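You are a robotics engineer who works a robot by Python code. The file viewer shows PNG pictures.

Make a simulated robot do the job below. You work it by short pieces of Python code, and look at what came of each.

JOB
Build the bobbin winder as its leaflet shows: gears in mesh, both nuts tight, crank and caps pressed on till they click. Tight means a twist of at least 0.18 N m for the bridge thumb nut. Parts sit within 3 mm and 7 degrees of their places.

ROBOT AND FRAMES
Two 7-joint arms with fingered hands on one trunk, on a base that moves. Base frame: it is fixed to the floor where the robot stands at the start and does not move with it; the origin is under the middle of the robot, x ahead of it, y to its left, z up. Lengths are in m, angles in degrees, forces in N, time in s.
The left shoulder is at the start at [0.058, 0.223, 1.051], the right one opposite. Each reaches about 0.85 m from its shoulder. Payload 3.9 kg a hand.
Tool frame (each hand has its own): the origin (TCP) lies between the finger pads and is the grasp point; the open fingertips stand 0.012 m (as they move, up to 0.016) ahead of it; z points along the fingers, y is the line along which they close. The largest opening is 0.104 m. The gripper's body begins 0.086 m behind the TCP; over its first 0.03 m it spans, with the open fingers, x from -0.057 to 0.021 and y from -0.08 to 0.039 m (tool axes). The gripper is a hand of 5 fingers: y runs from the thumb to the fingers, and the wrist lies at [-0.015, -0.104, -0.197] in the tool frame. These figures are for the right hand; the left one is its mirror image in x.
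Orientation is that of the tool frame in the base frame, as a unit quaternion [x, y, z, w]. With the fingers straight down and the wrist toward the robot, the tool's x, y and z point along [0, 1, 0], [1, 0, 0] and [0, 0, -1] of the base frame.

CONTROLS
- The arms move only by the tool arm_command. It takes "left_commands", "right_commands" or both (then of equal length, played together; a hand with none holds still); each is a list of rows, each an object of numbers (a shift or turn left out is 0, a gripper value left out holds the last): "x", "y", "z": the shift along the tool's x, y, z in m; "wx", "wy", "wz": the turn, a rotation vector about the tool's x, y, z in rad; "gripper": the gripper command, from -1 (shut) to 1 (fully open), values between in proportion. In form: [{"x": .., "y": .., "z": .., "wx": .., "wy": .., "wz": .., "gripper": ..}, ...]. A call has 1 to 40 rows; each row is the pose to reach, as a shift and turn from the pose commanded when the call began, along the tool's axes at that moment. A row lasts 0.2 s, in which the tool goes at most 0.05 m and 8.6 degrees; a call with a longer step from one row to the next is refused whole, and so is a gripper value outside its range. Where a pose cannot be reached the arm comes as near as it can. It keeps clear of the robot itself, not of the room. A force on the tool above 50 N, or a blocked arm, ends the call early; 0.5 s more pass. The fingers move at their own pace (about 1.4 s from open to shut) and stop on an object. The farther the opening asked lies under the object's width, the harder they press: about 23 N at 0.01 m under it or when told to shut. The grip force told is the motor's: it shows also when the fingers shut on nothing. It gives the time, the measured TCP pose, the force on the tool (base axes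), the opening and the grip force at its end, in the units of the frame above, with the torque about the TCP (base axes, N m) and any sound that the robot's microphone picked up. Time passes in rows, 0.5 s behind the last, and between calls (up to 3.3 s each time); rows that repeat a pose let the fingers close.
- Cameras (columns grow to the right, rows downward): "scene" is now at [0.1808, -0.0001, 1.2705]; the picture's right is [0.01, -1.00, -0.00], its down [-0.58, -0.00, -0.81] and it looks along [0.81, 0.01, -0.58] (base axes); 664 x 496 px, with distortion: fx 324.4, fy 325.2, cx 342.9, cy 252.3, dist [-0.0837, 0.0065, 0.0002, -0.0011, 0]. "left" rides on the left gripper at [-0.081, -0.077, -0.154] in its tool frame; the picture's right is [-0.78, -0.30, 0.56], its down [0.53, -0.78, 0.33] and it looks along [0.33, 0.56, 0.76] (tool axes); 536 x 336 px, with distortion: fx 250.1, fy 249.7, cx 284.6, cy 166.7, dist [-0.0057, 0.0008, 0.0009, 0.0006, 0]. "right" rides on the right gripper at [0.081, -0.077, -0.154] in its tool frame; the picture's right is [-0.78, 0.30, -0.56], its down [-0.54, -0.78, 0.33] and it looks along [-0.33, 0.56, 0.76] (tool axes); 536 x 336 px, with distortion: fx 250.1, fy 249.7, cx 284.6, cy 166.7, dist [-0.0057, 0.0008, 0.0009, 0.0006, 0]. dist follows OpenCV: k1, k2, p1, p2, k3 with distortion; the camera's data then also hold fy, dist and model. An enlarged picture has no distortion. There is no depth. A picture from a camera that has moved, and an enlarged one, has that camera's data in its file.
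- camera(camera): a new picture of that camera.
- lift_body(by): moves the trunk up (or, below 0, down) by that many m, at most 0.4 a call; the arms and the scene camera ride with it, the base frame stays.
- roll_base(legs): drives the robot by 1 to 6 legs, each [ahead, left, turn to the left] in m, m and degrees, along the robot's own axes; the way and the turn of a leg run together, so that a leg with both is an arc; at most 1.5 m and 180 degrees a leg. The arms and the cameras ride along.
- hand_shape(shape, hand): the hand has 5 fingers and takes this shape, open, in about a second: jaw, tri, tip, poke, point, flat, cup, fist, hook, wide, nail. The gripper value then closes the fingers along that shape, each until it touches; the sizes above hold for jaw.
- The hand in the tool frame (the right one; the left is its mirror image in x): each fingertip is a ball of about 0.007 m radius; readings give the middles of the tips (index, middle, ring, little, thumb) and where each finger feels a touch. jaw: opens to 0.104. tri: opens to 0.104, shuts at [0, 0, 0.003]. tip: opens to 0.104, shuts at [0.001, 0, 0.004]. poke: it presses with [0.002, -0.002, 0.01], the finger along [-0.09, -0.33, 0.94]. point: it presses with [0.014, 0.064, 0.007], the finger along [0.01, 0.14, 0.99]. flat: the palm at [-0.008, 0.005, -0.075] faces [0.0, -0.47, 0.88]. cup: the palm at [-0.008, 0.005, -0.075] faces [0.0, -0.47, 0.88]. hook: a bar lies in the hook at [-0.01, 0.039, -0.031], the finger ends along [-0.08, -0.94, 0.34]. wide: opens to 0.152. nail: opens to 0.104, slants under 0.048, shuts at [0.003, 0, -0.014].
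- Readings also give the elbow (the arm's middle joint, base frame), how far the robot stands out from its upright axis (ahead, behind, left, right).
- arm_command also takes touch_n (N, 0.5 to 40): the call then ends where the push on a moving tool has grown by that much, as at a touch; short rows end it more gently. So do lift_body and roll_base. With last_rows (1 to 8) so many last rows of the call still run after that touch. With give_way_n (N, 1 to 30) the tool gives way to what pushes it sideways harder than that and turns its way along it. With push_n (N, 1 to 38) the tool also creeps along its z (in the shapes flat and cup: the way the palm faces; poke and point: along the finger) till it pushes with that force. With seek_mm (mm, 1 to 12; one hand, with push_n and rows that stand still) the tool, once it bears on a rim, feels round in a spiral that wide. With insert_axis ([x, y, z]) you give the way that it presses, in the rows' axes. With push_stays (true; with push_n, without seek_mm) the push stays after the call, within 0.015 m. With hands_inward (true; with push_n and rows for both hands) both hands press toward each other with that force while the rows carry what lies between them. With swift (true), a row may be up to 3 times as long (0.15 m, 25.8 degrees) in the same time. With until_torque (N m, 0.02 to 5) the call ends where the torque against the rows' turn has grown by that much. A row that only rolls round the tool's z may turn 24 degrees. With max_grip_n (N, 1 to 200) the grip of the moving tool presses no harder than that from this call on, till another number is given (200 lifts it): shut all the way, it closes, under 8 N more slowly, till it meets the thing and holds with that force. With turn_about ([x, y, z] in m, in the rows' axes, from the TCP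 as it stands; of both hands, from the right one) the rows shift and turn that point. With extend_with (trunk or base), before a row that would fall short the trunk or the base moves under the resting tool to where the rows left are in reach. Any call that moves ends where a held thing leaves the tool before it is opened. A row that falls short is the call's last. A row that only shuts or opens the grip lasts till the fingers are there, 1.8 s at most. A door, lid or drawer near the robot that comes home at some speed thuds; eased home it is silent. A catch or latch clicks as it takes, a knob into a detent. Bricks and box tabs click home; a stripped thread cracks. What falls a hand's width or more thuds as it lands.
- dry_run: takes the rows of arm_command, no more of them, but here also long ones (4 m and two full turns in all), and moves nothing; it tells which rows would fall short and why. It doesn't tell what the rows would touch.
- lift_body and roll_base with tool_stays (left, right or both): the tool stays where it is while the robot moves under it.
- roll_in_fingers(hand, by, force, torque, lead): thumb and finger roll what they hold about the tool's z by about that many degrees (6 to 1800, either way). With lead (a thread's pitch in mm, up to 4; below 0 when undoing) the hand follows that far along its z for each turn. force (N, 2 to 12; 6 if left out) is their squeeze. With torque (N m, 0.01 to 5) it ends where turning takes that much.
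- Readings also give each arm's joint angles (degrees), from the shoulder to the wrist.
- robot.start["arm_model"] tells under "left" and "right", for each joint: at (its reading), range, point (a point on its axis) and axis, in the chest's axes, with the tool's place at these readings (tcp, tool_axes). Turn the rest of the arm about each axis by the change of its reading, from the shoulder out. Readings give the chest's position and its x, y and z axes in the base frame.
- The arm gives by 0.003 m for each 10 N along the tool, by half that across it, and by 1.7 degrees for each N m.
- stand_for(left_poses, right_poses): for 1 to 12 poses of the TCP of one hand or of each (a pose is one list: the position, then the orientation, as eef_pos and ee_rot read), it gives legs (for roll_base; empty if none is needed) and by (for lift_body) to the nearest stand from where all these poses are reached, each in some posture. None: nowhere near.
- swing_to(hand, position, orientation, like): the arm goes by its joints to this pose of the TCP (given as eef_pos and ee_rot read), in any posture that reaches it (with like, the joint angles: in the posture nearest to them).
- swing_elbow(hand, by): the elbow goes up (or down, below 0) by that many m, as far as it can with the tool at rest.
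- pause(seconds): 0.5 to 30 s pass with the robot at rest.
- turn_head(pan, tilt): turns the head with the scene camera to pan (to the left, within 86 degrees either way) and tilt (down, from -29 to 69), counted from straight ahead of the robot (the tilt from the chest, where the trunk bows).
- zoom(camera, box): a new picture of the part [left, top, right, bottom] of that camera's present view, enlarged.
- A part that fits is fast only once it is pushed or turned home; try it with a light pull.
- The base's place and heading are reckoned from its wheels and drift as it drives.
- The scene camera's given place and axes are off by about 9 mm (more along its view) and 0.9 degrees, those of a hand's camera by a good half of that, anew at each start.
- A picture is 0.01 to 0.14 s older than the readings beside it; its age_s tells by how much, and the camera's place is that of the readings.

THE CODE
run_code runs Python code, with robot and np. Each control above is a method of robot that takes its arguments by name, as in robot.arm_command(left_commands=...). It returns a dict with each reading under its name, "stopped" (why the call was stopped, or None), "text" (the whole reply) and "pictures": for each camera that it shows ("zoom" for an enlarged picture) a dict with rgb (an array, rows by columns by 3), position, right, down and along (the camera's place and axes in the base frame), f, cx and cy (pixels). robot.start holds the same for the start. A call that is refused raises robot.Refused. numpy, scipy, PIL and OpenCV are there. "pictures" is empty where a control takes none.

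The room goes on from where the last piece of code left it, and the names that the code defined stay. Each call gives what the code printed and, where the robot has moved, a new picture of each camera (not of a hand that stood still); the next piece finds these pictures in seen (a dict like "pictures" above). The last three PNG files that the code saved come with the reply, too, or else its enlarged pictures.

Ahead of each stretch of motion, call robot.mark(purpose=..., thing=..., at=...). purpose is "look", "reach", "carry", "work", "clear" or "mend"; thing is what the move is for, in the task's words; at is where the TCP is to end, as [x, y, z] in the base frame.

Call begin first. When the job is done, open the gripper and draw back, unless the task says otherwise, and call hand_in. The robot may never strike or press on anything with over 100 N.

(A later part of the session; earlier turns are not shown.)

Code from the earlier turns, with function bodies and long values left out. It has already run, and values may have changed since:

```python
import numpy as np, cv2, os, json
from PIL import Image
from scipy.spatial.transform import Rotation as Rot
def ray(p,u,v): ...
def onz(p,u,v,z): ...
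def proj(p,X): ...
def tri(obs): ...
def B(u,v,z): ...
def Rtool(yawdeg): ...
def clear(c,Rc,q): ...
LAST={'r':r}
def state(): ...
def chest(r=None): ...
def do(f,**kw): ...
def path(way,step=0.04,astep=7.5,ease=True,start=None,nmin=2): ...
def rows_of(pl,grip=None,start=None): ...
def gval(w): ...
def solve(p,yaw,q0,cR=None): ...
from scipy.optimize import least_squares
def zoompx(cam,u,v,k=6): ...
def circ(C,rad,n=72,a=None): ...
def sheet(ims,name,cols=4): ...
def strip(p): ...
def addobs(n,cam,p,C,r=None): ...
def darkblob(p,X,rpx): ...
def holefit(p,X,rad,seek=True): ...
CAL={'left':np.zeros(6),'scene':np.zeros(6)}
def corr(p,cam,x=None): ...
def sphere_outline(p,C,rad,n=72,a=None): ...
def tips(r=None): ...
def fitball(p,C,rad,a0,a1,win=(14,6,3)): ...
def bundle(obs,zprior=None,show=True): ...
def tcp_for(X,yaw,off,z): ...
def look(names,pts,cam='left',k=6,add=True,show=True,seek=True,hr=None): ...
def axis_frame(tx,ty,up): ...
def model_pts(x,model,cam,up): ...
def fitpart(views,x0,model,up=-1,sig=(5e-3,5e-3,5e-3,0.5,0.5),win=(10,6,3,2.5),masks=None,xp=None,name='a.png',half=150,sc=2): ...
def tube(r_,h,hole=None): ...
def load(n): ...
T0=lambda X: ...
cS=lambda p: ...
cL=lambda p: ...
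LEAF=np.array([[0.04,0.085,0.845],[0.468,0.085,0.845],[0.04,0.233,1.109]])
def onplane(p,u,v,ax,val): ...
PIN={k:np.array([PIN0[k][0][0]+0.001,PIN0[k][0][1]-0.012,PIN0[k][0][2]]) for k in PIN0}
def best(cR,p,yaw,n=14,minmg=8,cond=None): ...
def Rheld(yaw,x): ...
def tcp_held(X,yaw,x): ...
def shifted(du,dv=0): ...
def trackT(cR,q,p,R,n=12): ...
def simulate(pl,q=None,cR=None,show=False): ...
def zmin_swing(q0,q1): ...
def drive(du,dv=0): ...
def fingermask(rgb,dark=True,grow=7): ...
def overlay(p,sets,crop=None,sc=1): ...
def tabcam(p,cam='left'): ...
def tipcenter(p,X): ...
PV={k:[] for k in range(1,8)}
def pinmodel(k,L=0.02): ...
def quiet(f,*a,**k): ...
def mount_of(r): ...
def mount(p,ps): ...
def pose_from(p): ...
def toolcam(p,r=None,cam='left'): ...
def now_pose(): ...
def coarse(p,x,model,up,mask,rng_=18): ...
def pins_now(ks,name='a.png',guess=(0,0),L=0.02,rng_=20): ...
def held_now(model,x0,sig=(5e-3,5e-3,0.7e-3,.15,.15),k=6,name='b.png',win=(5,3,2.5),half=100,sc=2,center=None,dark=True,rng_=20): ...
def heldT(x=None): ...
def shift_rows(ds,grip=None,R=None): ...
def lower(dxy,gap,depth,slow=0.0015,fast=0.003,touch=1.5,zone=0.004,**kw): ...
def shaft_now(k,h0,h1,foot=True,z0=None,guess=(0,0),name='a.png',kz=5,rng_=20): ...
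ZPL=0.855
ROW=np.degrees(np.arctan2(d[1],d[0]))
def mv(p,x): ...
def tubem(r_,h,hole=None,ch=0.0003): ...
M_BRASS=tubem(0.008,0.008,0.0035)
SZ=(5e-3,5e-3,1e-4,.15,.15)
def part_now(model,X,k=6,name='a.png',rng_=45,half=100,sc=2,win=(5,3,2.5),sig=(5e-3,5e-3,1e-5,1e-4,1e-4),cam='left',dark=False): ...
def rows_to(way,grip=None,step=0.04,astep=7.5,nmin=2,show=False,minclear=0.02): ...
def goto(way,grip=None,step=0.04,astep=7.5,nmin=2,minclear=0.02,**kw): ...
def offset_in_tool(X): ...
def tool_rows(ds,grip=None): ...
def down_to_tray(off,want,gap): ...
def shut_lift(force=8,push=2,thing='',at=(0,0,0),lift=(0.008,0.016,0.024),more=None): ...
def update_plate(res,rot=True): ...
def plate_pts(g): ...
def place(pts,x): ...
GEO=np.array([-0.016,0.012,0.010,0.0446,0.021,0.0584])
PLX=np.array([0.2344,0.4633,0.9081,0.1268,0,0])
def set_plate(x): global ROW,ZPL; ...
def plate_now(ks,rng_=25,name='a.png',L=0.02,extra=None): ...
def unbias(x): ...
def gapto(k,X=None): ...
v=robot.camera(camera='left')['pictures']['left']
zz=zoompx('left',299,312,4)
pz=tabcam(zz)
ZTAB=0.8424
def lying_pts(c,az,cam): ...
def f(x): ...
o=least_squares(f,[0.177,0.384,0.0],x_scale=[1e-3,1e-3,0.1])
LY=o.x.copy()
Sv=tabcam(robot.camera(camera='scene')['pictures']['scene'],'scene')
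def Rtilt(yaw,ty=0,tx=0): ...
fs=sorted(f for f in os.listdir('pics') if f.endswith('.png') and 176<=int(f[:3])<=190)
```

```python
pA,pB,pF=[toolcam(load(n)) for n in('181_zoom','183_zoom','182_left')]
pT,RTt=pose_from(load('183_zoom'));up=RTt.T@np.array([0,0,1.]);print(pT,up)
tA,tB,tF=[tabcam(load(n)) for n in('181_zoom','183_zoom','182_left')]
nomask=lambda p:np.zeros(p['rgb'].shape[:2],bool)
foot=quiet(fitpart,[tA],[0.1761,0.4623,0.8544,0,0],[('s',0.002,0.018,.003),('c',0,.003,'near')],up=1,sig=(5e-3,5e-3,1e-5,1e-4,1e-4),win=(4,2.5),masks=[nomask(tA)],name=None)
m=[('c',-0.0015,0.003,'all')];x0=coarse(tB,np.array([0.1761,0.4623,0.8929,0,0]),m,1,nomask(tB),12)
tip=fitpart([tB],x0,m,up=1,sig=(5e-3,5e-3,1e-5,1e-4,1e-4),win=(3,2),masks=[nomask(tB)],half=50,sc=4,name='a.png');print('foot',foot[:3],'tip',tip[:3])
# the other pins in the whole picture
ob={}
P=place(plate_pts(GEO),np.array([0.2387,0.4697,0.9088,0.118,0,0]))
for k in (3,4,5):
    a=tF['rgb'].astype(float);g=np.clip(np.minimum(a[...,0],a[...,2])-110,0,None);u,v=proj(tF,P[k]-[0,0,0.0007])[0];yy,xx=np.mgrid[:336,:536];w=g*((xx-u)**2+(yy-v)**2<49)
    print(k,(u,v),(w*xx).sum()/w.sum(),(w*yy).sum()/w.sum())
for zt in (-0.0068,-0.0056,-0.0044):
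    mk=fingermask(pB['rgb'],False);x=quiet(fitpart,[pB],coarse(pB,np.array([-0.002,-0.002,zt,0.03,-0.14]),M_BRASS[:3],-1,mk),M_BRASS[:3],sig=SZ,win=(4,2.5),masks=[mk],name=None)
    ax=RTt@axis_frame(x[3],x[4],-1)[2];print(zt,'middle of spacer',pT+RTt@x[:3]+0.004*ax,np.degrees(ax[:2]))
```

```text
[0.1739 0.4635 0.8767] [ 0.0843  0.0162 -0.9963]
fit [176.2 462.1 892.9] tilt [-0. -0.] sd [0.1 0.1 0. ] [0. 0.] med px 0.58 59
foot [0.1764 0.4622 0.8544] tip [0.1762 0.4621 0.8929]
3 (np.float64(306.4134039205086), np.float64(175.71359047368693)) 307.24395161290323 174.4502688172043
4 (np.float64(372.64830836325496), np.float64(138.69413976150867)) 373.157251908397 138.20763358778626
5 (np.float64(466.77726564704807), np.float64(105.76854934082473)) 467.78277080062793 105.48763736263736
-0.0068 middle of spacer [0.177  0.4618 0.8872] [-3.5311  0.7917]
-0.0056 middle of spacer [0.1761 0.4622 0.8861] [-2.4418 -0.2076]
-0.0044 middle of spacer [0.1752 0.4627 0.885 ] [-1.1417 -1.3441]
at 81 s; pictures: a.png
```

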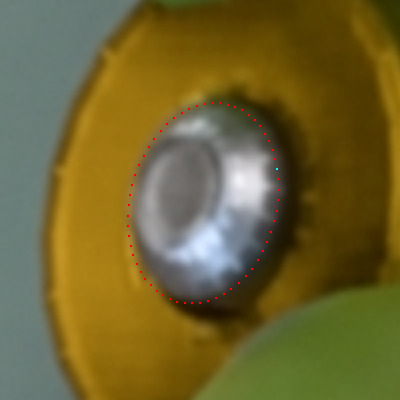

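```python
fs=sorted(f for f in os.listdir('pics') if f.endswith('.png') and int(f[:3])>=225 and ('zoom' in f or 'left' in f))
for f_ in fs:
    p=load(f_[:-4])
    if p['rgb'].shape[1]==536: print(f_,pose_from(p)[0],round(p['f']),p['cx'],p['cy'],p['age_s'])
```

```text
226_left.png [0.2143 0.4602 0.944 ] 250 284.6 166.7 0.042
227_zoom.png [0.2143 0.4602 0.944 ] 1479 126.8 -90.8 0.042
228_zoom.png [0.2143 0.4602 0.944 ] 1479 -133.8 22.2 0.042
229_zoom.png [0.2143 0.4602 0.944 ] 1477 -464.5 117.2 0.042
230_zoom.png [0.2143 0.4602 0.944 ] 1477 23.1 383.3 0.042
231_left.png [0.2143 0.4602 0.944 ] 250 284.6 166.7 0.042
232_zoom.png [0.2143 0.4602 0.944 ] 1479 316.0 -84.7 0.042
233_left.png [0.2143 0.4602 0.944 ] 250 284.6 166.7 0.042
234_left.png [0.2143 0.4602 0.944 ] 250 284.6 166.7 0.042
235_zoom.png [0.2143 0.4602 0.944 ] 1479 309.9 -84.7 0.042
236_left.png [0.2143 0.4602 0.944 ] 250 284.6 166.7 0.042
238_left.png [0.2103 0.4614 0.9093] 250 284.6 166.7 0.043
239_zoom.png [0.2103 0.4614 0.9093] 1479 -33.3 39.9 0.043
240_zoom.png [0.2103 0.4614 0.9093] 1474 -428.0 164.5 0.043
241_zoom.png [0.2103 0.4614 0.9093] 1466 -860.0 512.4 0.043
242_zoom.png [0.2103 0.4614 0.9093] 1477 138.4 454.1 0.043
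243_left.png [0.2103 0.4614 0.9093] 250 284.6 166.7 0.043
244_zoom.png [0.2103 0.4614 0.9093] 1479 316.0 -84.7 0.043
245_left.png [0.2103 0.4614 0.9093] 250 284.6 166.7 0.043
246_left.png [0.2103 0.4614 0.9093] 250 284.6 166.7 0.043
248_left.png [0.2104 0.4612 0.8982] 250 284.6 166.7 0.033
249_zoom.png [0.2104 0.4613 0.8981] 1479 26.0 51.6 0.027
250_zoom.png [0.2097 0.4611 0.9011] 1474 -386.6 182.2 0.029
251_zoom.png [0.2097 0.4611 0.9011] 1477 197.6 484.0 0.029
252_left.png [0.2097 0.4611 0.9011] 250 284.6 166.7 0.029
253_zoom.png [0.2097 0.4611 0.9011] 1479 316.0 -84.7 0.029
254_left.png [0.2097 0.4611 0.9011] 250 284.6 166.7 0.029
255_left.png [0.2097 0.4611 0.9011] 250 284.6 166.7 0.029
256_left.png [0.2097 0.4611 0.9011] 250 284.6 166.7 0.029
257_zoom.png [0.2097 0.4611 0.9011] 984 211.5 -336.0 0.029
258_left.png [0.2097 0.4611 0.9011] 250 284.6 166.7 0.029
at 81 s; pictures: none, as the robot has not moved
```

```python
p=tabcam(load('244_zoom'));P=place(plate_pts(GEO),np.array([0.2331,0.4618,0.9092,np.radians(7.03),0,0]))
m=[('c',-0.0015,0.003,'near'),('s',-0.002,-0.02,0.003)]
Image.fromarray(overlay(p,[model_pts(np.r_[P[3],0,0],m,p['position'],1)[0]],crop=(P[3],70),sc=4)).save('a.png')
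xx=fitpart([p],np.r_[P[3],0,0],m,up=1,sig=(5e-3,5e-3,1e-5,1e-4,1e-4),win=(6,3,2),masks=[nomask(p)],half=70,sc=4,name='b.png');print(P[3],xx[:3]-P[3])
```

```text
fit [211.9 459.4 909.2] tilt [0. 0.] sd [0.1 0.1 0. ] [0. 0.] med px 0.28 51
[0.2123 0.4592 0.9092] [-0.0004  0.0002 -0.    ]
at 81 s; pictures: a.png, b.png
```

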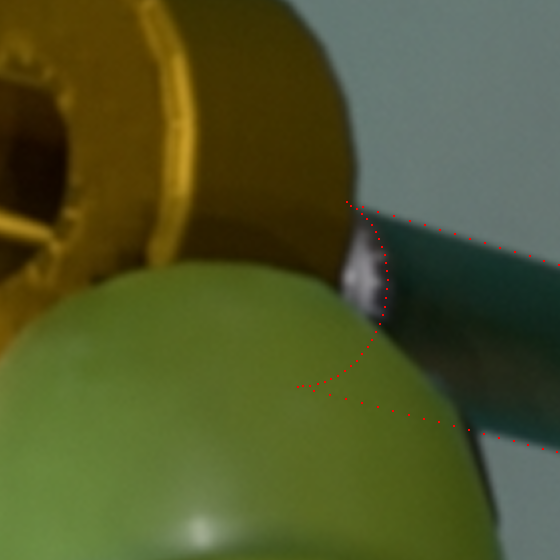

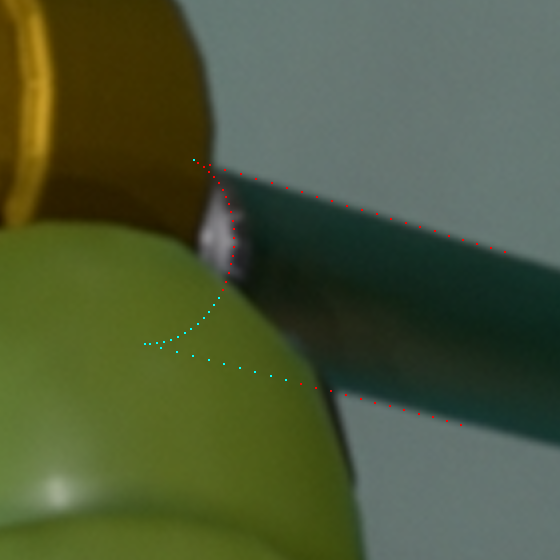

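```python
def tipfit(p,k,X,rng_=30):
    mk=nomask(p);x0=coarse(p,np.r_[X,0,0],pinmodel(k),1,mk,rng_);return quiet(fitpart,[p],x0,pinmodel(k),up=1,sig=(5e-3,5e-3,1e-5,1e-4,1e-4),win=(4,2.5),masks=[mk],name=None)[:3]
for n,k in [('239_zoom',4),('249_zoom',4),('240_zoom',5),('250_zoom',5),('242_zoom',7),('251_zoom',7)]:
    p=tabcam(load(n));X=tipfit(p,k,P[k]);tp=pose_from(load(n))[0];print(n,k,X,'rel to tcp',((X-tp)*1e3).round(1))
plate_now([4,5,6,7]);print(PIN[3]-now_pose()[0], P[3]-pose_from(load('244_zoom'))[0])
```

```text
239_zoom 4 [0.254  0.4644 0.9092] rel to tcp [43.7  3.  -0.1]
249_zoom 4 [0.255  0.4651 0.9092] rel to tcp [44.5  3.8 11.1]
240_zoom 5 [0.2956 0.4698 0.8932] rel to tcp [ 85.3   8.3 -16.1]
250_zoom 5 [0.2953 0.4703 0.8932] rel to tcp [85.6  9.2 -7.9]
242_zoom 7 [0.2465 0.5223 0.9192] rel to tcp [36.2 60.9  9.9]
251_zoom 7 [0.2457 0.5236 0.9192] rel to tcp [36.  62.4 18.1]
   plate [0.233  0.4619 0.9103] row 6.95 moved [ 0.1 -0.9  1.5] resid px [-0.4  0.9  1.   2.4 -1.1 -0.7  1.7 -1.5]
[ 0.0024 -0.0018  0.0092] [ 0.002  -0.0022 -0.0001]
at 81 s; pictures: a.png
```

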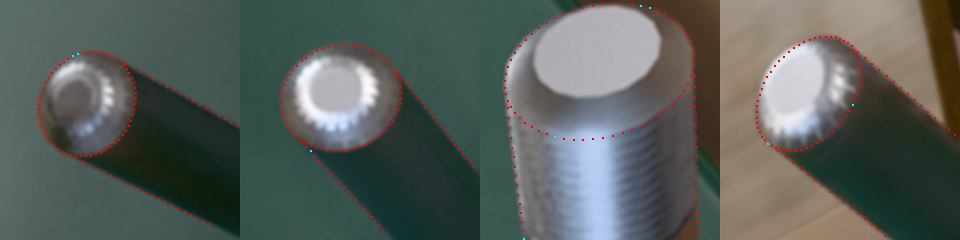

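```python
def lyfit(pz,pts_face,pts_back,x0):
    def f(x):
        c=np.array([x[0],x[1],ZTAB+0.008]);ax=np.array([np.cos(x[2]),np.sin(x[2]),0]);e=[]
        for pts,h in ((pts_face,0.004),(pts_back,-0.004)):
            for u,v in pts:
                o_,r_=ray(pz,u,v);cc=c+ax*h;Xp=o_+r_*((cc-o_)@ax)/(r_@ax);e.append(np.linalg.norm(Xp-cc)-0.008)
        return np.array(e)*1e3
    o=least_squares(f,x0,x_scale=[1e-3,1e-3,0.1]);print(o.x,np.degrees(o.x[2]),o.fun.round(2));return o.x
uc,vc=proj(pz,np.array([*LY[:2],ZTAB+0.008]))[0];cv=lambda x,y:(uc-70+x/3,vc-70+y/3)
LY=lyfit(pz,[cv(*a) for a in [(193,180),(200,130),(235,95),(275,130),(305,205),(312,290),(285,355),(235,325),(203,250)]],[cv(*a) for a in [(100,215),(112,150),(135,115),(108,280),(140,340)]],[0.178,0.384,0.4])
Image.fromarray(overlay(pz,lying_pts([*LY[:2],ZTAB+0.008],LY[2],None),crop=(np.array([*LY[:2],ZTAB+0.008]),70),sc=3)).save('a.png')
LEAF0=LEAF.copy();PLREF=np.array([0.2385,0.469])
def leaf_follow():
    global LEAF
    LEAF=LEAF0+np.r_[PLX[:2]-PLREF,0]
leaf_follow();print(LEAF)
for yaw,ty in [(150,12),(160,12),(170,12),(170,18)]:
    R=Rtilt(yaw,ty);pl=path([((0.208,0.455,0.935),Rtilt(110,4)),((0.19,0.395,0.93),Rtilt(yaw-12,ty)),((0.185,0.388,0.885),R),((0.185,0.388,0.835),R)]);q,m,mx=simulate(pl);print(yaw,ty,q.round(0),m,mx,clear(*chest(),q))
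```

```text
[0.1783 0.3829 0.1201] 6.8836401355845585 [-0.57 -0.28 -0.19 -1.13 -1.64 -1.08 -0.1  -0.64 -0.93 -0.44 -0.4   0.07 -0.37 -0.72]
[[0.0345 0.0779 0.845 ]
 [0.4625 0.0779 0.845 ]
 [0.0345 0.2259 1.109 ]]
150 12 [ 27.  94. -86.  72.  81. -61. 120.] 0.024 7.2 {'upper': 0.1, 'fore': 0.024, 'hand': 0.104, 'cam': 0.225, 'fing': 0.239}
160 12 [ 27.  92. -85.  66.  87. -66. 122.] 0.029 7.3 {'upper': 0.088, 'fore': 0.029, 'hand': 0.12, 'cam': 0.243, 'fing': 0.234}
170 12 [ 27.  89. -84.  59.  93. -71. 123.] 0.031 6.8 {'upper': 0.075, 'fore': 0.031, 'hand': 0.137, 'cam': 0.259, 'fing': 0.224}
170 18 [ 26.  85. -80.  50.  95. -77. 114.] 0.027 7.2 {'upper': 0.055, 'fore': 0.027, 'hand': 0.157, 'cam': 0.276, 'fing': 0.225}
at 81 s; pictures: a.png
```

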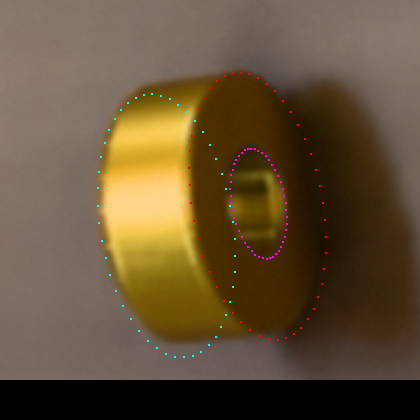

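```python
print('plate front edge',onz(pz,44,168,0.8543),onz(pz,530,18,0.8543))
robot.mark(purpose='mend',thing='brass spacer',at=list(B(0.192,0.385,0.84)))
R=Rtilt(170,12)
r=goto([((0.208,0.455,0.935),Rtilt(110,4)),((0.195,0.395,0.928),Rtilt(155,12)),((0.192,0.382,0.875),R)],grip=gval(0.044),step=0.03,astep=6.5)
print(r['left_fingertips'])
zz=zoompx('left',295,205,3)
```

```text
plate front edge [0.1153 0.4085 0.8543] [0.2477 0.4238 0.8543]
   plan: rows 13 q [ 29.  95. -81.  67.  91. -75. 125.] clear 0.051 max dq 6.0
stop None | t 84.5 | p [0.1938 0.3799 0.873 ] yaw 170.2 tiltvec [ -1.93 -12.08] | F [-0.2 -0.3 -0.3] Tq [0.022 0.002 0.   ] | w 0.0438 gf 0.0
   q [27.8, 95.1, -80.3, 67.0, 91.8, -74.9, 124.9] elbow [0.195 0.19  1.274] clear 0.05 chest [ 0.306 -0.348  1.261]
   extra {"left joints allow a turn about the tool's z of": [170.0, -40.0]}
[[-0.0014, 0.0292, -0.0133], [0.008, -0.0035, -0.0465], [0.025, -0.0074, -0.0547], [0.0353, -0.0075, -0.0617], [-0.0005, -0.0307, -0.0154]]
at 84 s; pictures: scene, left, 268_zoom.png
```

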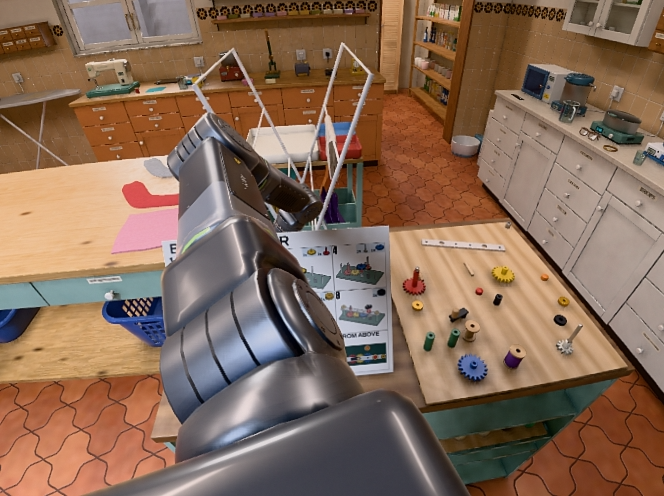

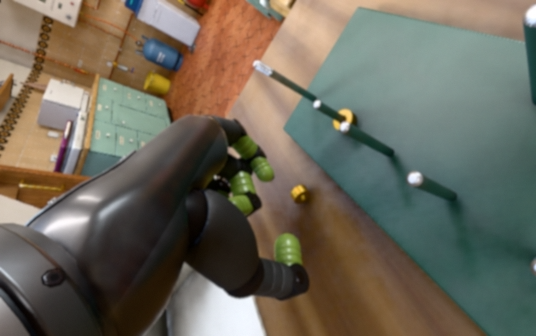

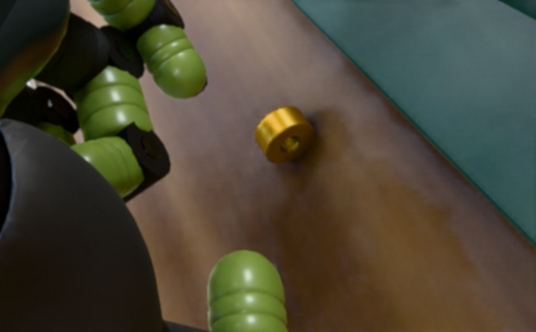

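```python
z6=zoompx('left',299,194,6);p6=tabcam(z6);p3=tabcam(zz)
Xf,e=tri([(pz,285.5,273),(p3,290.5,144.5)]);print('face middle',Xf,e)
Image.fromarray(overlay(p6,lying_pts([*LY[:2],ZTAB+0.008],LY[2],None),crop=(np.array([*LY[:2],ZTAB+0.008]),90),sc=3)).save('a.png')
p0,R0=now_pose();tp=np.array(state()['left_fingertips'])@R0.T+p0;print(tp[[0,4]])
```

```text
face middle [0.176  0.3822 0.8395] [0.0011, 0.0011]
[[0.1666 0.3905 0.8852]
 [0.2255 0.3798 0.8876]]
at 84 s; pictures: a.png
```

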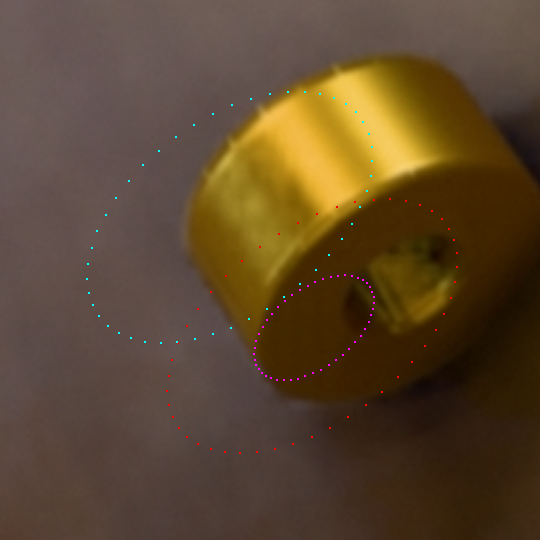

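```python
uc2,vc2=proj(p6,np.array([*LY[:2],ZTAB+0.008]))[0];cv2_=lambda x,y:(uc2-90+x/3,vc2-90+y/3)
data=[(pz,[cv(*a) for a in [(193,180),(200,130),(235,95),(275,130),(305,205),(312,290),(285,355),(235,325),(203,250)]],[cv(*a) for a in [(100,215),(112,150),(135,115),(108,280),(140,340)]],(285.5,273)),
 (p6,[cv2_(*a) for a in [(258,330),(275,275),(330,220),(410,178),(480,163),(290,388),(350,400)]],[cv2_(*a) for a in [(185,228),(205,170),(260,112),(335,68),(405,55)]],cv2_(400,283))]
def f(x):
    c=x[:3];ax=np.array([np.cos(x[3]),np.sin(x[3]),0]);e=[]
    for p,fa,ba,ce in data:
        for pts,h in ((fa,0.004),(ba,-0.004)):
            for u,v in pts:
                o_,r_=ray(p,u,v);cc=c+ax*h;Xp=o_+r_*((cc-o_)@ax)/(r_@ax);e.append((np.linalg.norm(Xp-cc)-0.0079)*1e3)
        e+=list((proj(p,c+ax*0.004)[0]-ce)/6)
    return np.array(e)
o=least_squares(f,[0.172,0.382,0.84,0.1],x_scale=[1e-3,1e-3,1e-3,0.1],loss='soft_l1');print(o.x,np.degrees(o.x[3]),o.fun.round(1));LY=o.x.copy();ZTAB=LY[2]-0.008
sheet([overlay(p,lying_pts(LY[:3],LY[3],None),crop=(LY[:3],80),sc=3) for p in (pz,p6)],'a.png')
```

```text
[0.1725 0.3819 0.8409 0.1126] 6.45324163012255 [ 0.7  0.8  0.4 -1.2 -2.1 -1.3  0.3  0.2  0.3  1.2  0.9  0.8  1.3  0.6  0.5 -0.1 -1.1 -1.3 -1.8 -1.6 -0.2 -0.1  1.3 -1.3 -1.9 -2.1 -1.2  0.3 -1.3 -0.6]
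at 84 s; pictures: a.png
```

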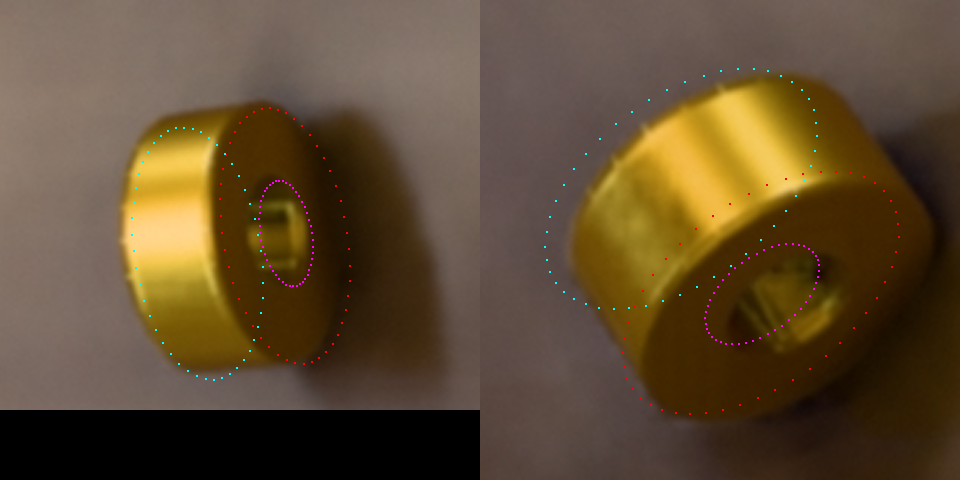

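```python
ax=np.array([np.cos(LY[3]),np.sin(LY[3]),0]);c_=np.array([0.1725,0.3835,0.8475])
a0=c_-ax*0.016-tp[0];a1=a0+ax*0.017
ds=[a0*[0.7,0.7,0.25],a0*[1,1,0.55],a0*[1,1,0.85],a0]+[a0+(a1-a0)*s for s in (0.25,0.45,0.6,0.75,0.9,1.0)]
print(simulate([(p0+d_,R0) for d_ in ds]))
r=do('arm_command',left_commands=shift_rows(ds),touch_n=4)
zz=zoompx('left',285,205,3)
```

```text
(array([ 27.2195,  90.0904, -81.681 ,  64.0684,  91.4309, -72.6308, 126.8765]), 0.03, np.float64(2.0))
stop None | t 87.7 | p [0.2009 0.3744 0.8343] yaw 170.0 tiltvec [ -1.94 -12.07] | F [0.1 0.6 0.4] Tq [-0.022 -0.002  0.04 ] | w 0.043 gf 0.1
   q [26.5, 90.2, -81.5, 63.9, 91.7, -72.2, 126.6] elbow [0.204 0.198 1.248] clear 0.03 chest [ 0.306 -0.348  1.261]
   extra {"left joints allow a turn about the tool's z of": [170.0, -40.0]}
at 88 s; pictures: scene, left, 273_zoom.png
```

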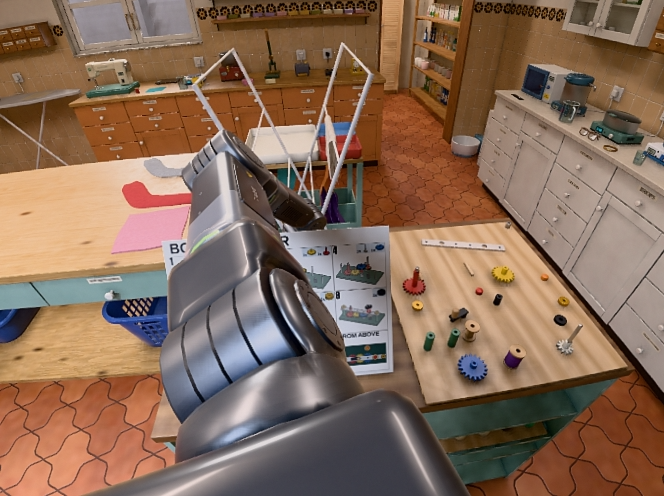

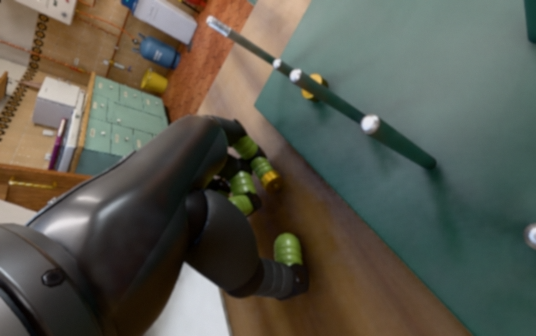

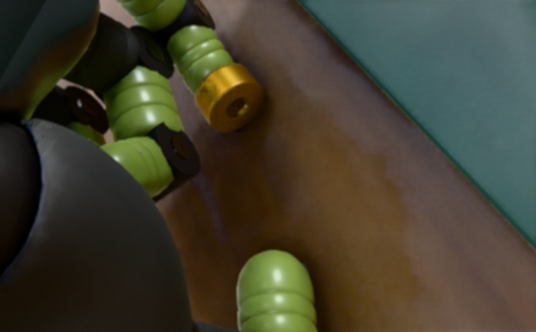

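```python
z6=zoompx('left',270,178,6);p6=tabcam(z6);p3=tabcam(zz)
p0,R0=now_pose();tp=np.array(state()['left_fingertips'])@R0.T+p0;print(tp[0],p0)
for zf in (0.839,0.841,0.843,0.845,0.847): print(zf,onz(p3,236.5,106,zf))
Image.fromarray(overlay(p6,[sphere_outline(p6,tp[0],0.0067)],sc=2)).save('a.png')
```

```text
[0.1713 0.3833 0.8478] [0.1994 0.3742 0.8351]
0.839 [0.1791 0.3811 0.839 ]
0.841 [0.1809 0.3825 0.841 ]
0.843 [0.1827 0.3839 0.843 ]
0.845 [0.1845 0.3853 0.845 ]
0.847 [0.1863 0.3867 0.847 ]
at 88 s; pictures: a.png
```

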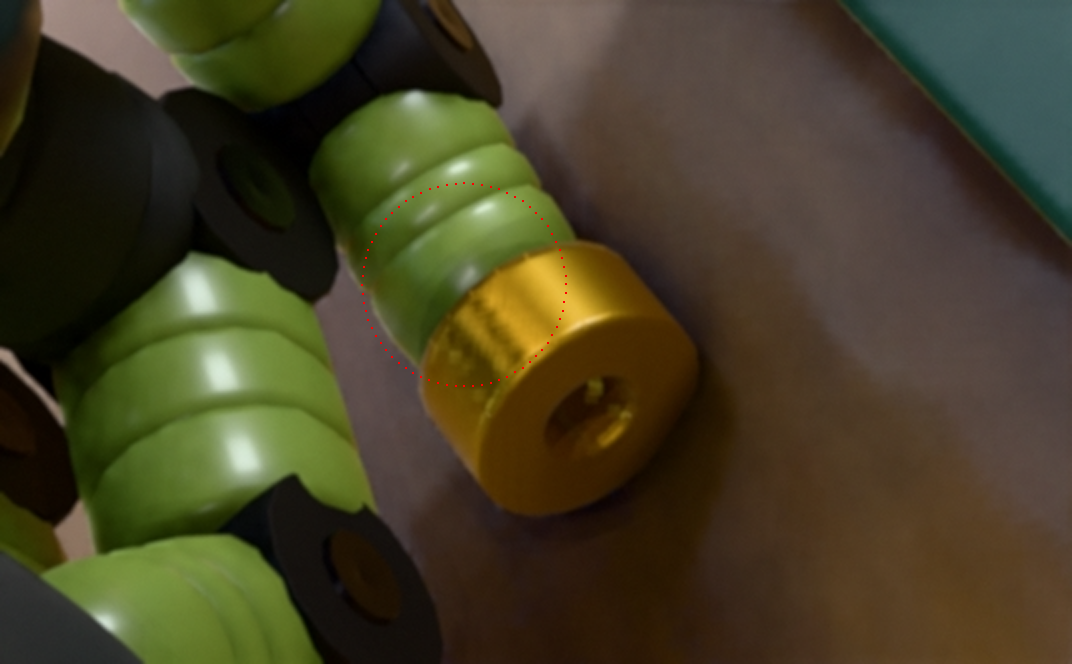

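```python
ZTAB=0.842
up=np.array([0,0,1.])
ds=[-0.001*ax+0.003*up,-0.001*ax+0.006*up]+[ax*a+up*b for a,b in [(0.001,0.007),(0.0035,0.008),(0.006,0.009),(0.0085,0.0095),(0.011,0.010),(0.012,0.012)]]
r=do('arm_command',left_commands=shift_rows(ds),touch_n=4)
zz=zoompx('left',285,205,3)
```

```text
stop None | t 89.7 | p [0.2109 0.3753 0.847 ] yaw 170.0 tiltvec [ -1.94 -12.07] | F [-0.2 -0.   0.7] Tq [-0.019 -0.046 -0.02 ] | w 0.0431 gf 0.1
   q [27.8, 90.7, -79.7, 64.8, 90.3, -75.0, 127.0] elbow [0.208 0.192 1.249] clear 0.034 chest [ 0.306 -0.348  1.261]
   extra {"left joints allow a turn about the tool's z of": [170.0, -40.0]}
at 90 s; pictures: scene, left, 278_zoom.png
```

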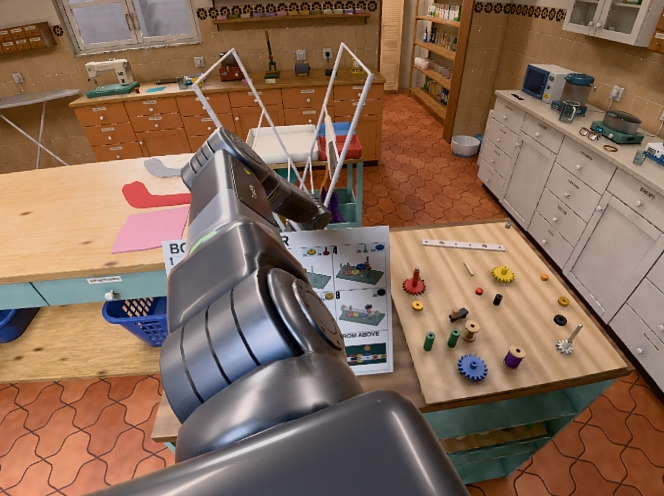

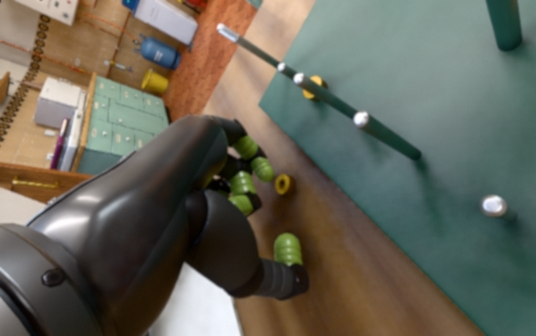

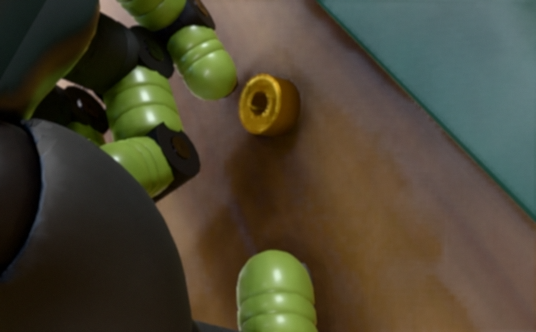

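```python
CAL['left']=CAL['left'].copy();CAL['left'][:3]-=0.00135*np.array([-0.03,0.17,0.985])
ZP0=0.9099;ZTAB=0.8432
def plate_now(ks,rng_=25,name='a.png',L=0.02):
    res=quiet(pins_now,ks,name=name,rng_=rng_,L=L)
    ob={k:(PV[k][-1],proj(PV[k][-1],res[k]-[0,0,0.0015])[0]) for k in res};x0=PLX.copy();x0[2]=ZP0
    def f(x):
        P=place(plate_pts(GEO),x);e=[]
        for k,(p,uv) in ob.items(): e+=list((proj(p,P[k]-[0,0,0.0015])[0]-uv)/(2.5 if k in(1,6) else 0.8))
        return np.r_[e,(x[2]-ZP0)/0.0008,(x[3]-x0[3])/0.01,x[4:]/0.002]
    o=least_squares(f,x0,x_scale=1e-3,loss='soft_l1');d=o.x-PLX;set_plate(o.x)
    print('   plate',o.x[:3],'row %.2f'%ROW,'moved',(d[:3]*1e3).round(1),'resid',(o.fun[:2*len(ob)]).round(1))
set_plate(PLX+[0.0007,-0.0003,ZP0-PLX[2],0,0,0])
plate_now([2,3,4],rng_=40,name='c.png',L=0.008)
p3=tabcam(zz);X=onz(p3,260,102,ZPL-0.012+0.008);X[2]=ZPL-0.012
X=part_now(M_BRASS,X,rng_=20)
p0,R0=now_pose();PINCH=np.array([-0.0016,-0.0018,-0.0108])
tgt=X+[0,0,0.004]-R0@PINCH;d=tgt-p0;print(d)
ds=[d*[0.5,0.5,0],d*[1,1,0],d*[1,1,0.2],d*[1,1,0.4]]
r=do('arm_command',left_commands=shift_rows(ds[:1])+shift_rows(ds[1:],grip=gval(0.027)))
```

```text
plate [0.2247 0.4619 0.9038] row 3.63 moved [-9.   0.2 -6.1] resid [  0.5  -0.9 -21.8  11.1   0.6  -0.4]
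fit [191.5 386.4 837.3] tilt [0. 0.] sd [0.1 0.1 0. ] [0. 0.] med px 0.63 130
[-0.0227  0.0062 -0.016 ]
stop None | t 90.9 | p [0.19   0.3824 0.8407] yaw 170.0 tiltvec [ -1.94 -12.07] | F [ 0.1  0.5 -0.2] Tq [0.009 0.005 0.   ] | w 0.0281 gf 0.1
   q [25.7, 90.6, -81.5, 61.8, 93.0, -71.5, 123.9] elbow [0.204 0.194 1.248] clear 0.035 chest [ 0.306 -0.348  1.261]
   extra {"left joints allow a turn about the tool's z of": [160.0, -30.0]}
at 91 s; pictures: scene, left, c.png, a.png
```

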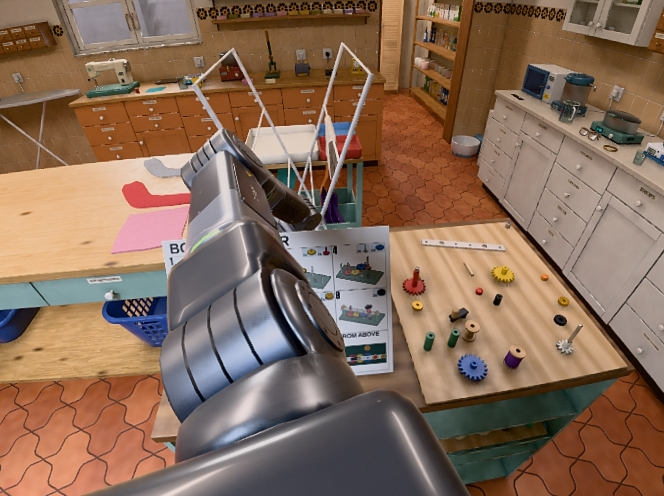

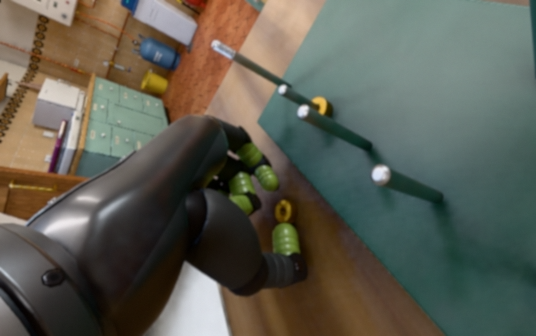

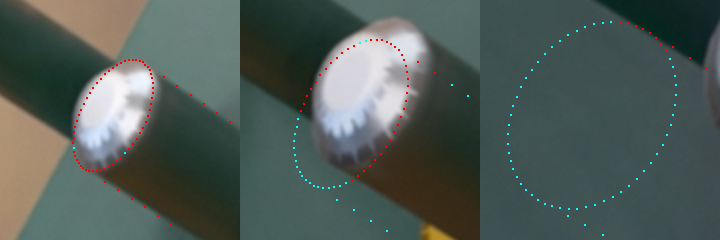

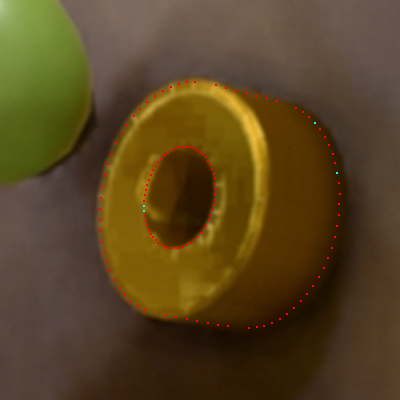

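```python
set_plate(np.array([0.2338,0.4616,ZP0,np.radians(7.0),0,0]))
def plate_now(ks,rng_=25,name='a.png',L=0.02,px=None,apply=True):
    v=tabcam(robot.camera(camera='left')['pictures']['left']);ob={};outs=[]
    for k in ks:
        X=PIN[k].copy()
        if px and k in px: X=onz(v,*px[k],X[2]-0.0007);X[2]=PIN[k][2]
        u,w=proj(v,X)[0]
        if not(8<u<528 and 8<w<328): print(k,'out');continue
        p=tabcam(zoompx('left',u,w));mk=nomask(p);x0=coarse(p,np.r_[X,0,0],pinmodel(k,L),1,mk,rng_)
        xx=quiet(fitpart,[p],x0,pinmodel(k,L),up=1,sig=(5e-3,5e-3,1e-5,1e-4,1e-4),win=(4,2.5),masks=[mk],half=60,sc=2,name='t.png')
        outs.append(np.array(Image.open('t.png')));ob[k]=(p,proj(p,xx[:3]-[0,0,0.0015])[0])
    os.remove('t.png');sheet(outs,name,5);x0=PLX.copy();x0[2]=ZP0;x0[4:]=0
    def f(x):
        P=place(plate_pts(GEO),x);e=[]
        for k,(p,uv) in ob.items(): e+=list((proj(p,P[k]-[0,0,0.0015])[0]-uv)/(2.5 if k in(1,6) else 0.8))
        return np.r_[e,(x[2]-ZP0)/0.0008,(x[3]-x0[3])/0.01,x[4:]/0.002]
    o=least_squares(f,x0,x_scale=1e-3,loss='soft_l1');d=o.x-PLX;ok=np.abs(o.fun).max()<4.5
    print('   plate',o.x[:3],'row %.2f'%np.degrees(o.x[3]),'moved',(d[:3]*1e3).round(1),'resid',o.fun.round(1),'' if ok else 'BAD FIT')
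    LAST['plateobs']=ob;assert ok
    if apply: set_plate(o.x)
    return o.x
xx=plate_now([2,3,4],px={2:(284,90),3:(304,111),4:(381,175)},L=0.008,name='c.png',apply=False)
X=part_now(M_BRASS,[0.196,0.389,xx[2]-0.0545-0.012],rng_=40)
print(offset_in_tool(X+[0,0,0.004]),now_pose()[0])
```

```text
plate [0.2345 0.4656 0.9101] row 7.19 moved [0.7 4.  0.2] resid [ 0.4  0.1 -0.3 -0.   0.  -0.   0.3  0.3 -0.1  0.4] 
fit [197.  389.  843.6] tilt [ 0. -0.] sd [0.1 0.1 0. ] [0. 0.] med px 0.78 131
[-0.0064 -0.0058 -0.0076] [0.1899 0.3823 0.8416]
at 91 s; pictures: c.png, a.png
```

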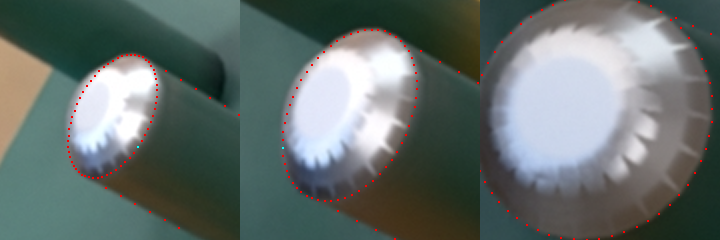

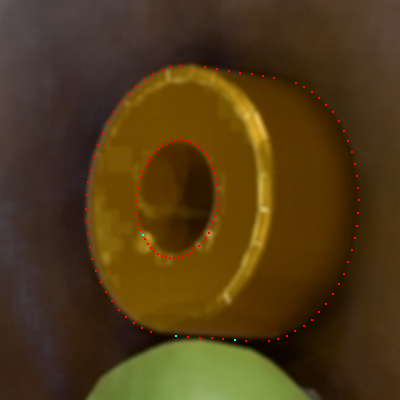

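```python
p0,R0=now_pose();X=part_now(M_BRASS,[0.196,0.388,0.8426],rng_=30,name=None)
d=X+[0,0,0.004]-R0@PINCH-p0;print(d)
ds=[d*[1,1,0],d*[1,1,0.4],d*[1,1,0.75]]+[d+[0,0,-0.001*i] for i in range(0,4)]
r=do('arm_command',left_commands=shift_rows(ds),touch_n=2.5)
```

```text
fit [196.2 388.3 842.6] tilt [ 0. -0.] sd [0.  0.1 0. ] [0. 0.] med px 0.72 131
[ 0.0039  0.0025 -0.0052]
stop stopped in row 7 (left hand): the force on the tool changed by as much as was asked; the commanded pose now lies on the row's line, as far along as the tool got | t 93.1 | p [0.1931 0.3835 0.8344] yaw 170.1 tiltvec [ -2.03 -12.02] | F [ 0.3 -1.1  0.7] Tq [ 0.    0.   -0.02] | w 0.0266 gf 0.1
   q [25.8, 89.0, -81.1, 59.9, 92.6, -71.9, 123.6] elbow [0.206 0.197 1.242] clear 0.031 chest [ 0.306 -0.348  1.261]
   extra {'left_touch': [[-0.0061, 0.0169, -0.0072], None, None, None, None], "left joints allow a turn about the tool's z of": [160.0, -30.0], 'stopped in row 7 (left hand)': "the force on the tool changed by as much as was asked; the commanded pose now lies on the row's line, as far along as the tool got"}
at 93 s; pictures: scene, left, 299_zoom.png
```

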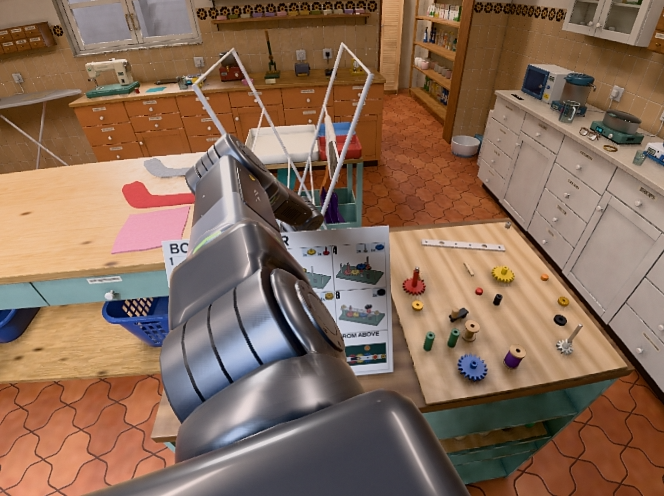

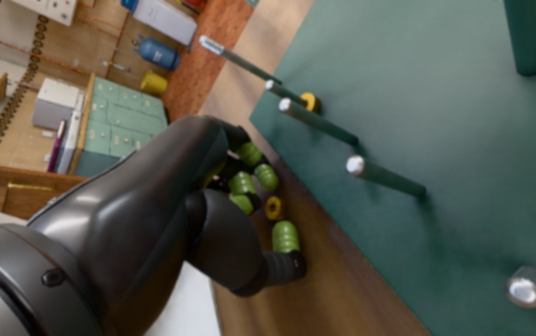

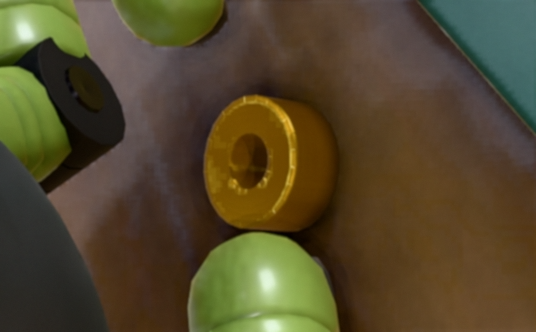

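```python
HELD=held_now(M_BRASS,[-0.0025,-0.0018,-0.0063,0.0,np.radians(-12)],sig=SZ,dark=False,rng_=30)
print('middle',HELD[:3]+0.004*axis_frame(HELD[3],HELD[4],-1)[2],'wanted',PINCH)
```

```text
fit [-1.6 -0.5 -6.3] tilt [  0.5 -13. ] sd [0.1 0.1 0.1] [0.8 0.7] med px 0.45 131
middle [-0.0007 -0.0004 -0.0102] wanted [-0.0016 -0.0018 -0.0108]
at 93 s; pictures: b.png
```

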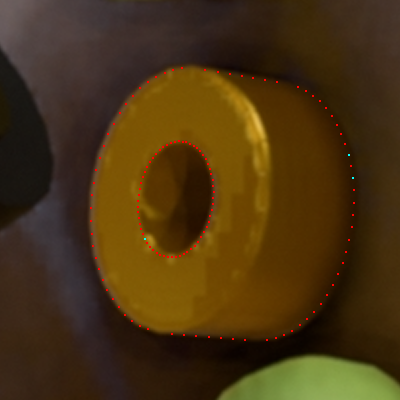

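```python
BIAS=np.radians([1.0,-1.5])
r=do('arm_command',left_commands=[{'gripper':-1}]*2,max_grip_n=10,push_n=2)
HELD=held_now(M_BRASS,HELD,sig=SZ,dark=False,name='a.png')
st=now_pose();pl=[(st[0]+[0,0,h],st[1]) for h in (0.008,0.016,0.024)]
pl+=path([((0.196,0.388,0.905),Rtilt(160,12)),((0.205,0.43,0.94),Rtilt(125,12)),((0.211,0.459,0.935),Rtilt(106,12))],start=pl[-1],step=0.03,astep=6.5);print(simulate(pl))
r=do('arm_command',left_commands=rows_of(pl,start=st))
HELD=held_now(M_BRASS,HELD,sig=SZ,dark=False)
plate_now([3,4,5,7],rng_=35,name='c.png');d=gapto(3)
```

```text
stop None | t 95.0 | p [0.1935 0.3829 0.835 ] yaw 170.1 tiltvec [ -2.06 -11.86] | F [ 0.7 -0.3  1.9] Tq [ 0.041  0.048 -0.01 ] | w 0.0109 gf 9.8
   q [25.8, 89.0, -81.1, 60.1, 92.6, -71.8, 123.7] elbow [0.206 0.197 1.242] clear 0.03 chest [ 0.307 -0.348  1.262]
   extra {'left_mean force': [0.28, -0.11, 1.91], 'left_touch': [[0.0, 0.0062, -0.0083], None, None, None, [0.0013, -0.0086, -0.0083]], 'right_mean force': [0.0, -0.32, -0.03], "left joints allow a turn about the tool's z of": [160.0, -30.0]}
fit [-2.  -2.6 -6.3] tilt [ -1.  -13.4] sd [0.1 0.1 0.1] [0.9 0.7] med px 0.43 105
(array([ 27.2493, 108.7205, -81.8349,  81.1075,  66.9318, -41.6202,  89.0078]), 0.035, np.float64(6.1))
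stop None | t 98.6 | p [0.2112 0.4593 0.9351] yaw 106.0 tiltvec [-11.65  -3.2 ] | F [ 0.1  0.4 -0.6] Tq [0.021 0.024 0.01 ] | w 0.0106 gf 10.1
   q [25.9, 108.6, -81.2, 80.8, 67.1, -41.1, 89.3] elbow [0.164 0.172 1.34 ] clear 0.075 chest [ 0.306 -0.348  1.261]
   extra {'left_touch': [[0.0, 0.0074, -0.008], None, None, None, [0.0005, -0.0085, -0.0084]], "left joints allow a turn about the tool's z of": [20.0, -90.0]}
fit [-2.3 -2.8 -6.3] tilt [  0.6 -12.4] sd [0.1 0.1 0.1] [0.8 0.8] med px 0.28 102
   plate [0.2345 0.4631 0.9096] row 7.32 moved [ 0.7  1.5 -0.3] resid [ 0.1  0.9 -2.  -0.2  0.1 -0.2  1.3 -0.2 -0.4  0.6  0.4  0.1] 
   pin - part (mm) [ -1.98   2.47 -31.38] lean [ 1.4 -0.3]
at 99 s; pictures: scene, left, a.png, b.png, c.png
```

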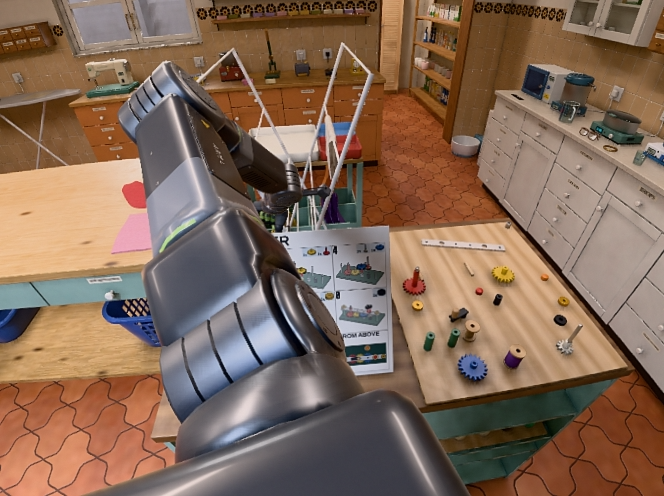

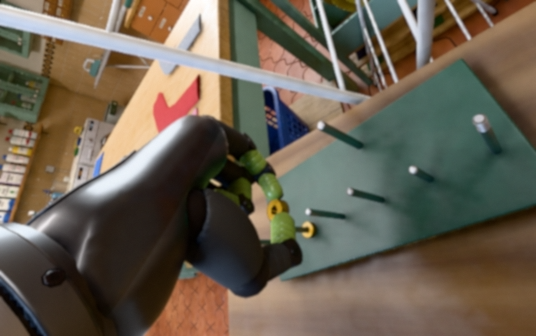

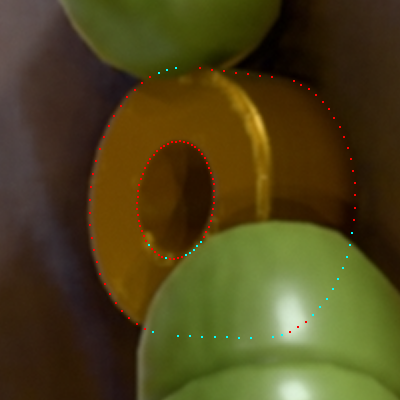

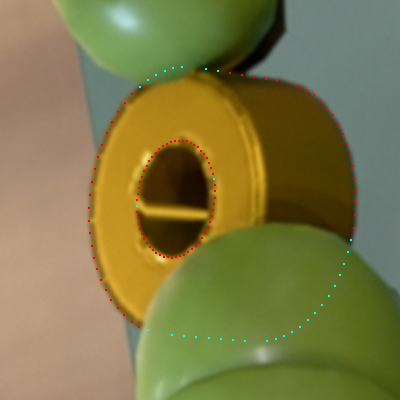

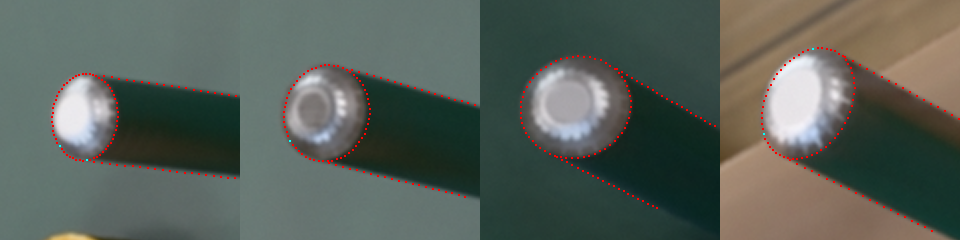

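```python
robot.mark(purpose='carry',thing='brass spacer',at=list(B(0.209,0.462,0.888)))
def step_to(d,gap,step=0.012,**kw):
    """take out the side offset while sinking to this gap"""
    dz=d[2]+gap;n=max(2,int(np.ceil(abs(dz)/step)))
    ds=[(d[0]*min(1,(i+1)/max(1,n-1)),d[1]*min(1,(i+1)/max(1,n-1)),dz*(i+1)/n) for i in range(n)]
    return do('arm_command',left_commands=shift_rows(ds),**kw)
r=step_to(d,0.009)
plate_now([4,5,7],name='c.png');HELD=held_now(M_BRASS,HELD,sig=SZ,dark=False);d=gapto(3)
r=step_to(d,0.003)
plate_now([4,5,7],name='c.png');HELD=held_now(M_BRASS,HELD,sig=SZ,dark=False);d=gapto(3)
X3=shaft_now(3,0.002,0.04);print(X3-PIN[3])
```

```text
stop None | t 99.5 | p [0.21   0.4609 0.9124] yaw 106.0 tiltvec [-11.61  -3.31] | F [-0.8  0.3  0.5] Tq [-0.009 -0.005 -0.03 ] | w 0.0106 gf 10.3
   q [25.4, 105.6, -82.7, 78.1, 66.1, -39.4, 90.9] elbow [0.174 0.182 1.326] clear 0.065 chest [ 0.306 -0.347  1.261]
   extra {'left_touch': [[0.0004, 0.0066, -0.0079], None, None, None, [0.0007, -0.0085, -0.0079]], "left joints allow a turn about the tool's z of": [20.0, -80.0]}
   plate [0.2352 0.4627 0.9092] row 7.42 moved [ 0.7 -0.4 -0.3] resid [-1.   0.8  0.2 -0.7  0.6 -0.  -0.8  0.2  0.2  0.2] 
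fit [-2.4 -2.7 -6.3] tilt [  0.7 -12.9] sd [0.1 0.1 0.1] [0.8 0.8] med px 0.25 103
   pin - part (mm) [-0.24 -0.64 -8.74] lean [ 0.7 -0.2]
stop None | t 100.3 | p [0.2095 0.4603 0.906 ] yaw 106.0 tiltvec [-11.65  -3.2 ] | F [-0.1  0.6  0.1] Tq [-0.024  0.021  0.01 ] | w 0.0106 gf 9.6
   q [25.2, 104.9, -83.1, 77.8, 65.4, -39.0, 91.8] elbow [0.173 0.181 1.324] clear 0.062 chest [ 0.306 -0.347  1.261]
   extra {'left_touch': [[-0.0003, 0.0071, -0.0085], None, None, None, [0.0002, -0.0091, -0.0081]], "left joints allow a turn about the tool's z of": [20.0, -80.0]}
   plate [0.2351 0.4632 0.911 ] row 7.39 moved [-0.   0.5  1.8] resid [-0.4  0.8 -0.2 -0.7  1.   0.   1.4 -0.   0.3  0.1] 
fit [-2.5 -2.7 -6.3] tilt [  0.6 -15. ] sd [0.1 0.1 0.1] [0.9 0.9] med px 0.54 100
   pin - part (mm) [-0.09  0.03 -3.14] lean [-1.3 -0.8]
fit [214.1 460.9 856.5] tilt [-0. -0.] sd [0.1 0.  0. ] [0. 0.] med px 0.33 124
[-0.0002  0.0003 -0.0545]
at 100 s; pictures: scene, left, c.png, b.png, a.png
```

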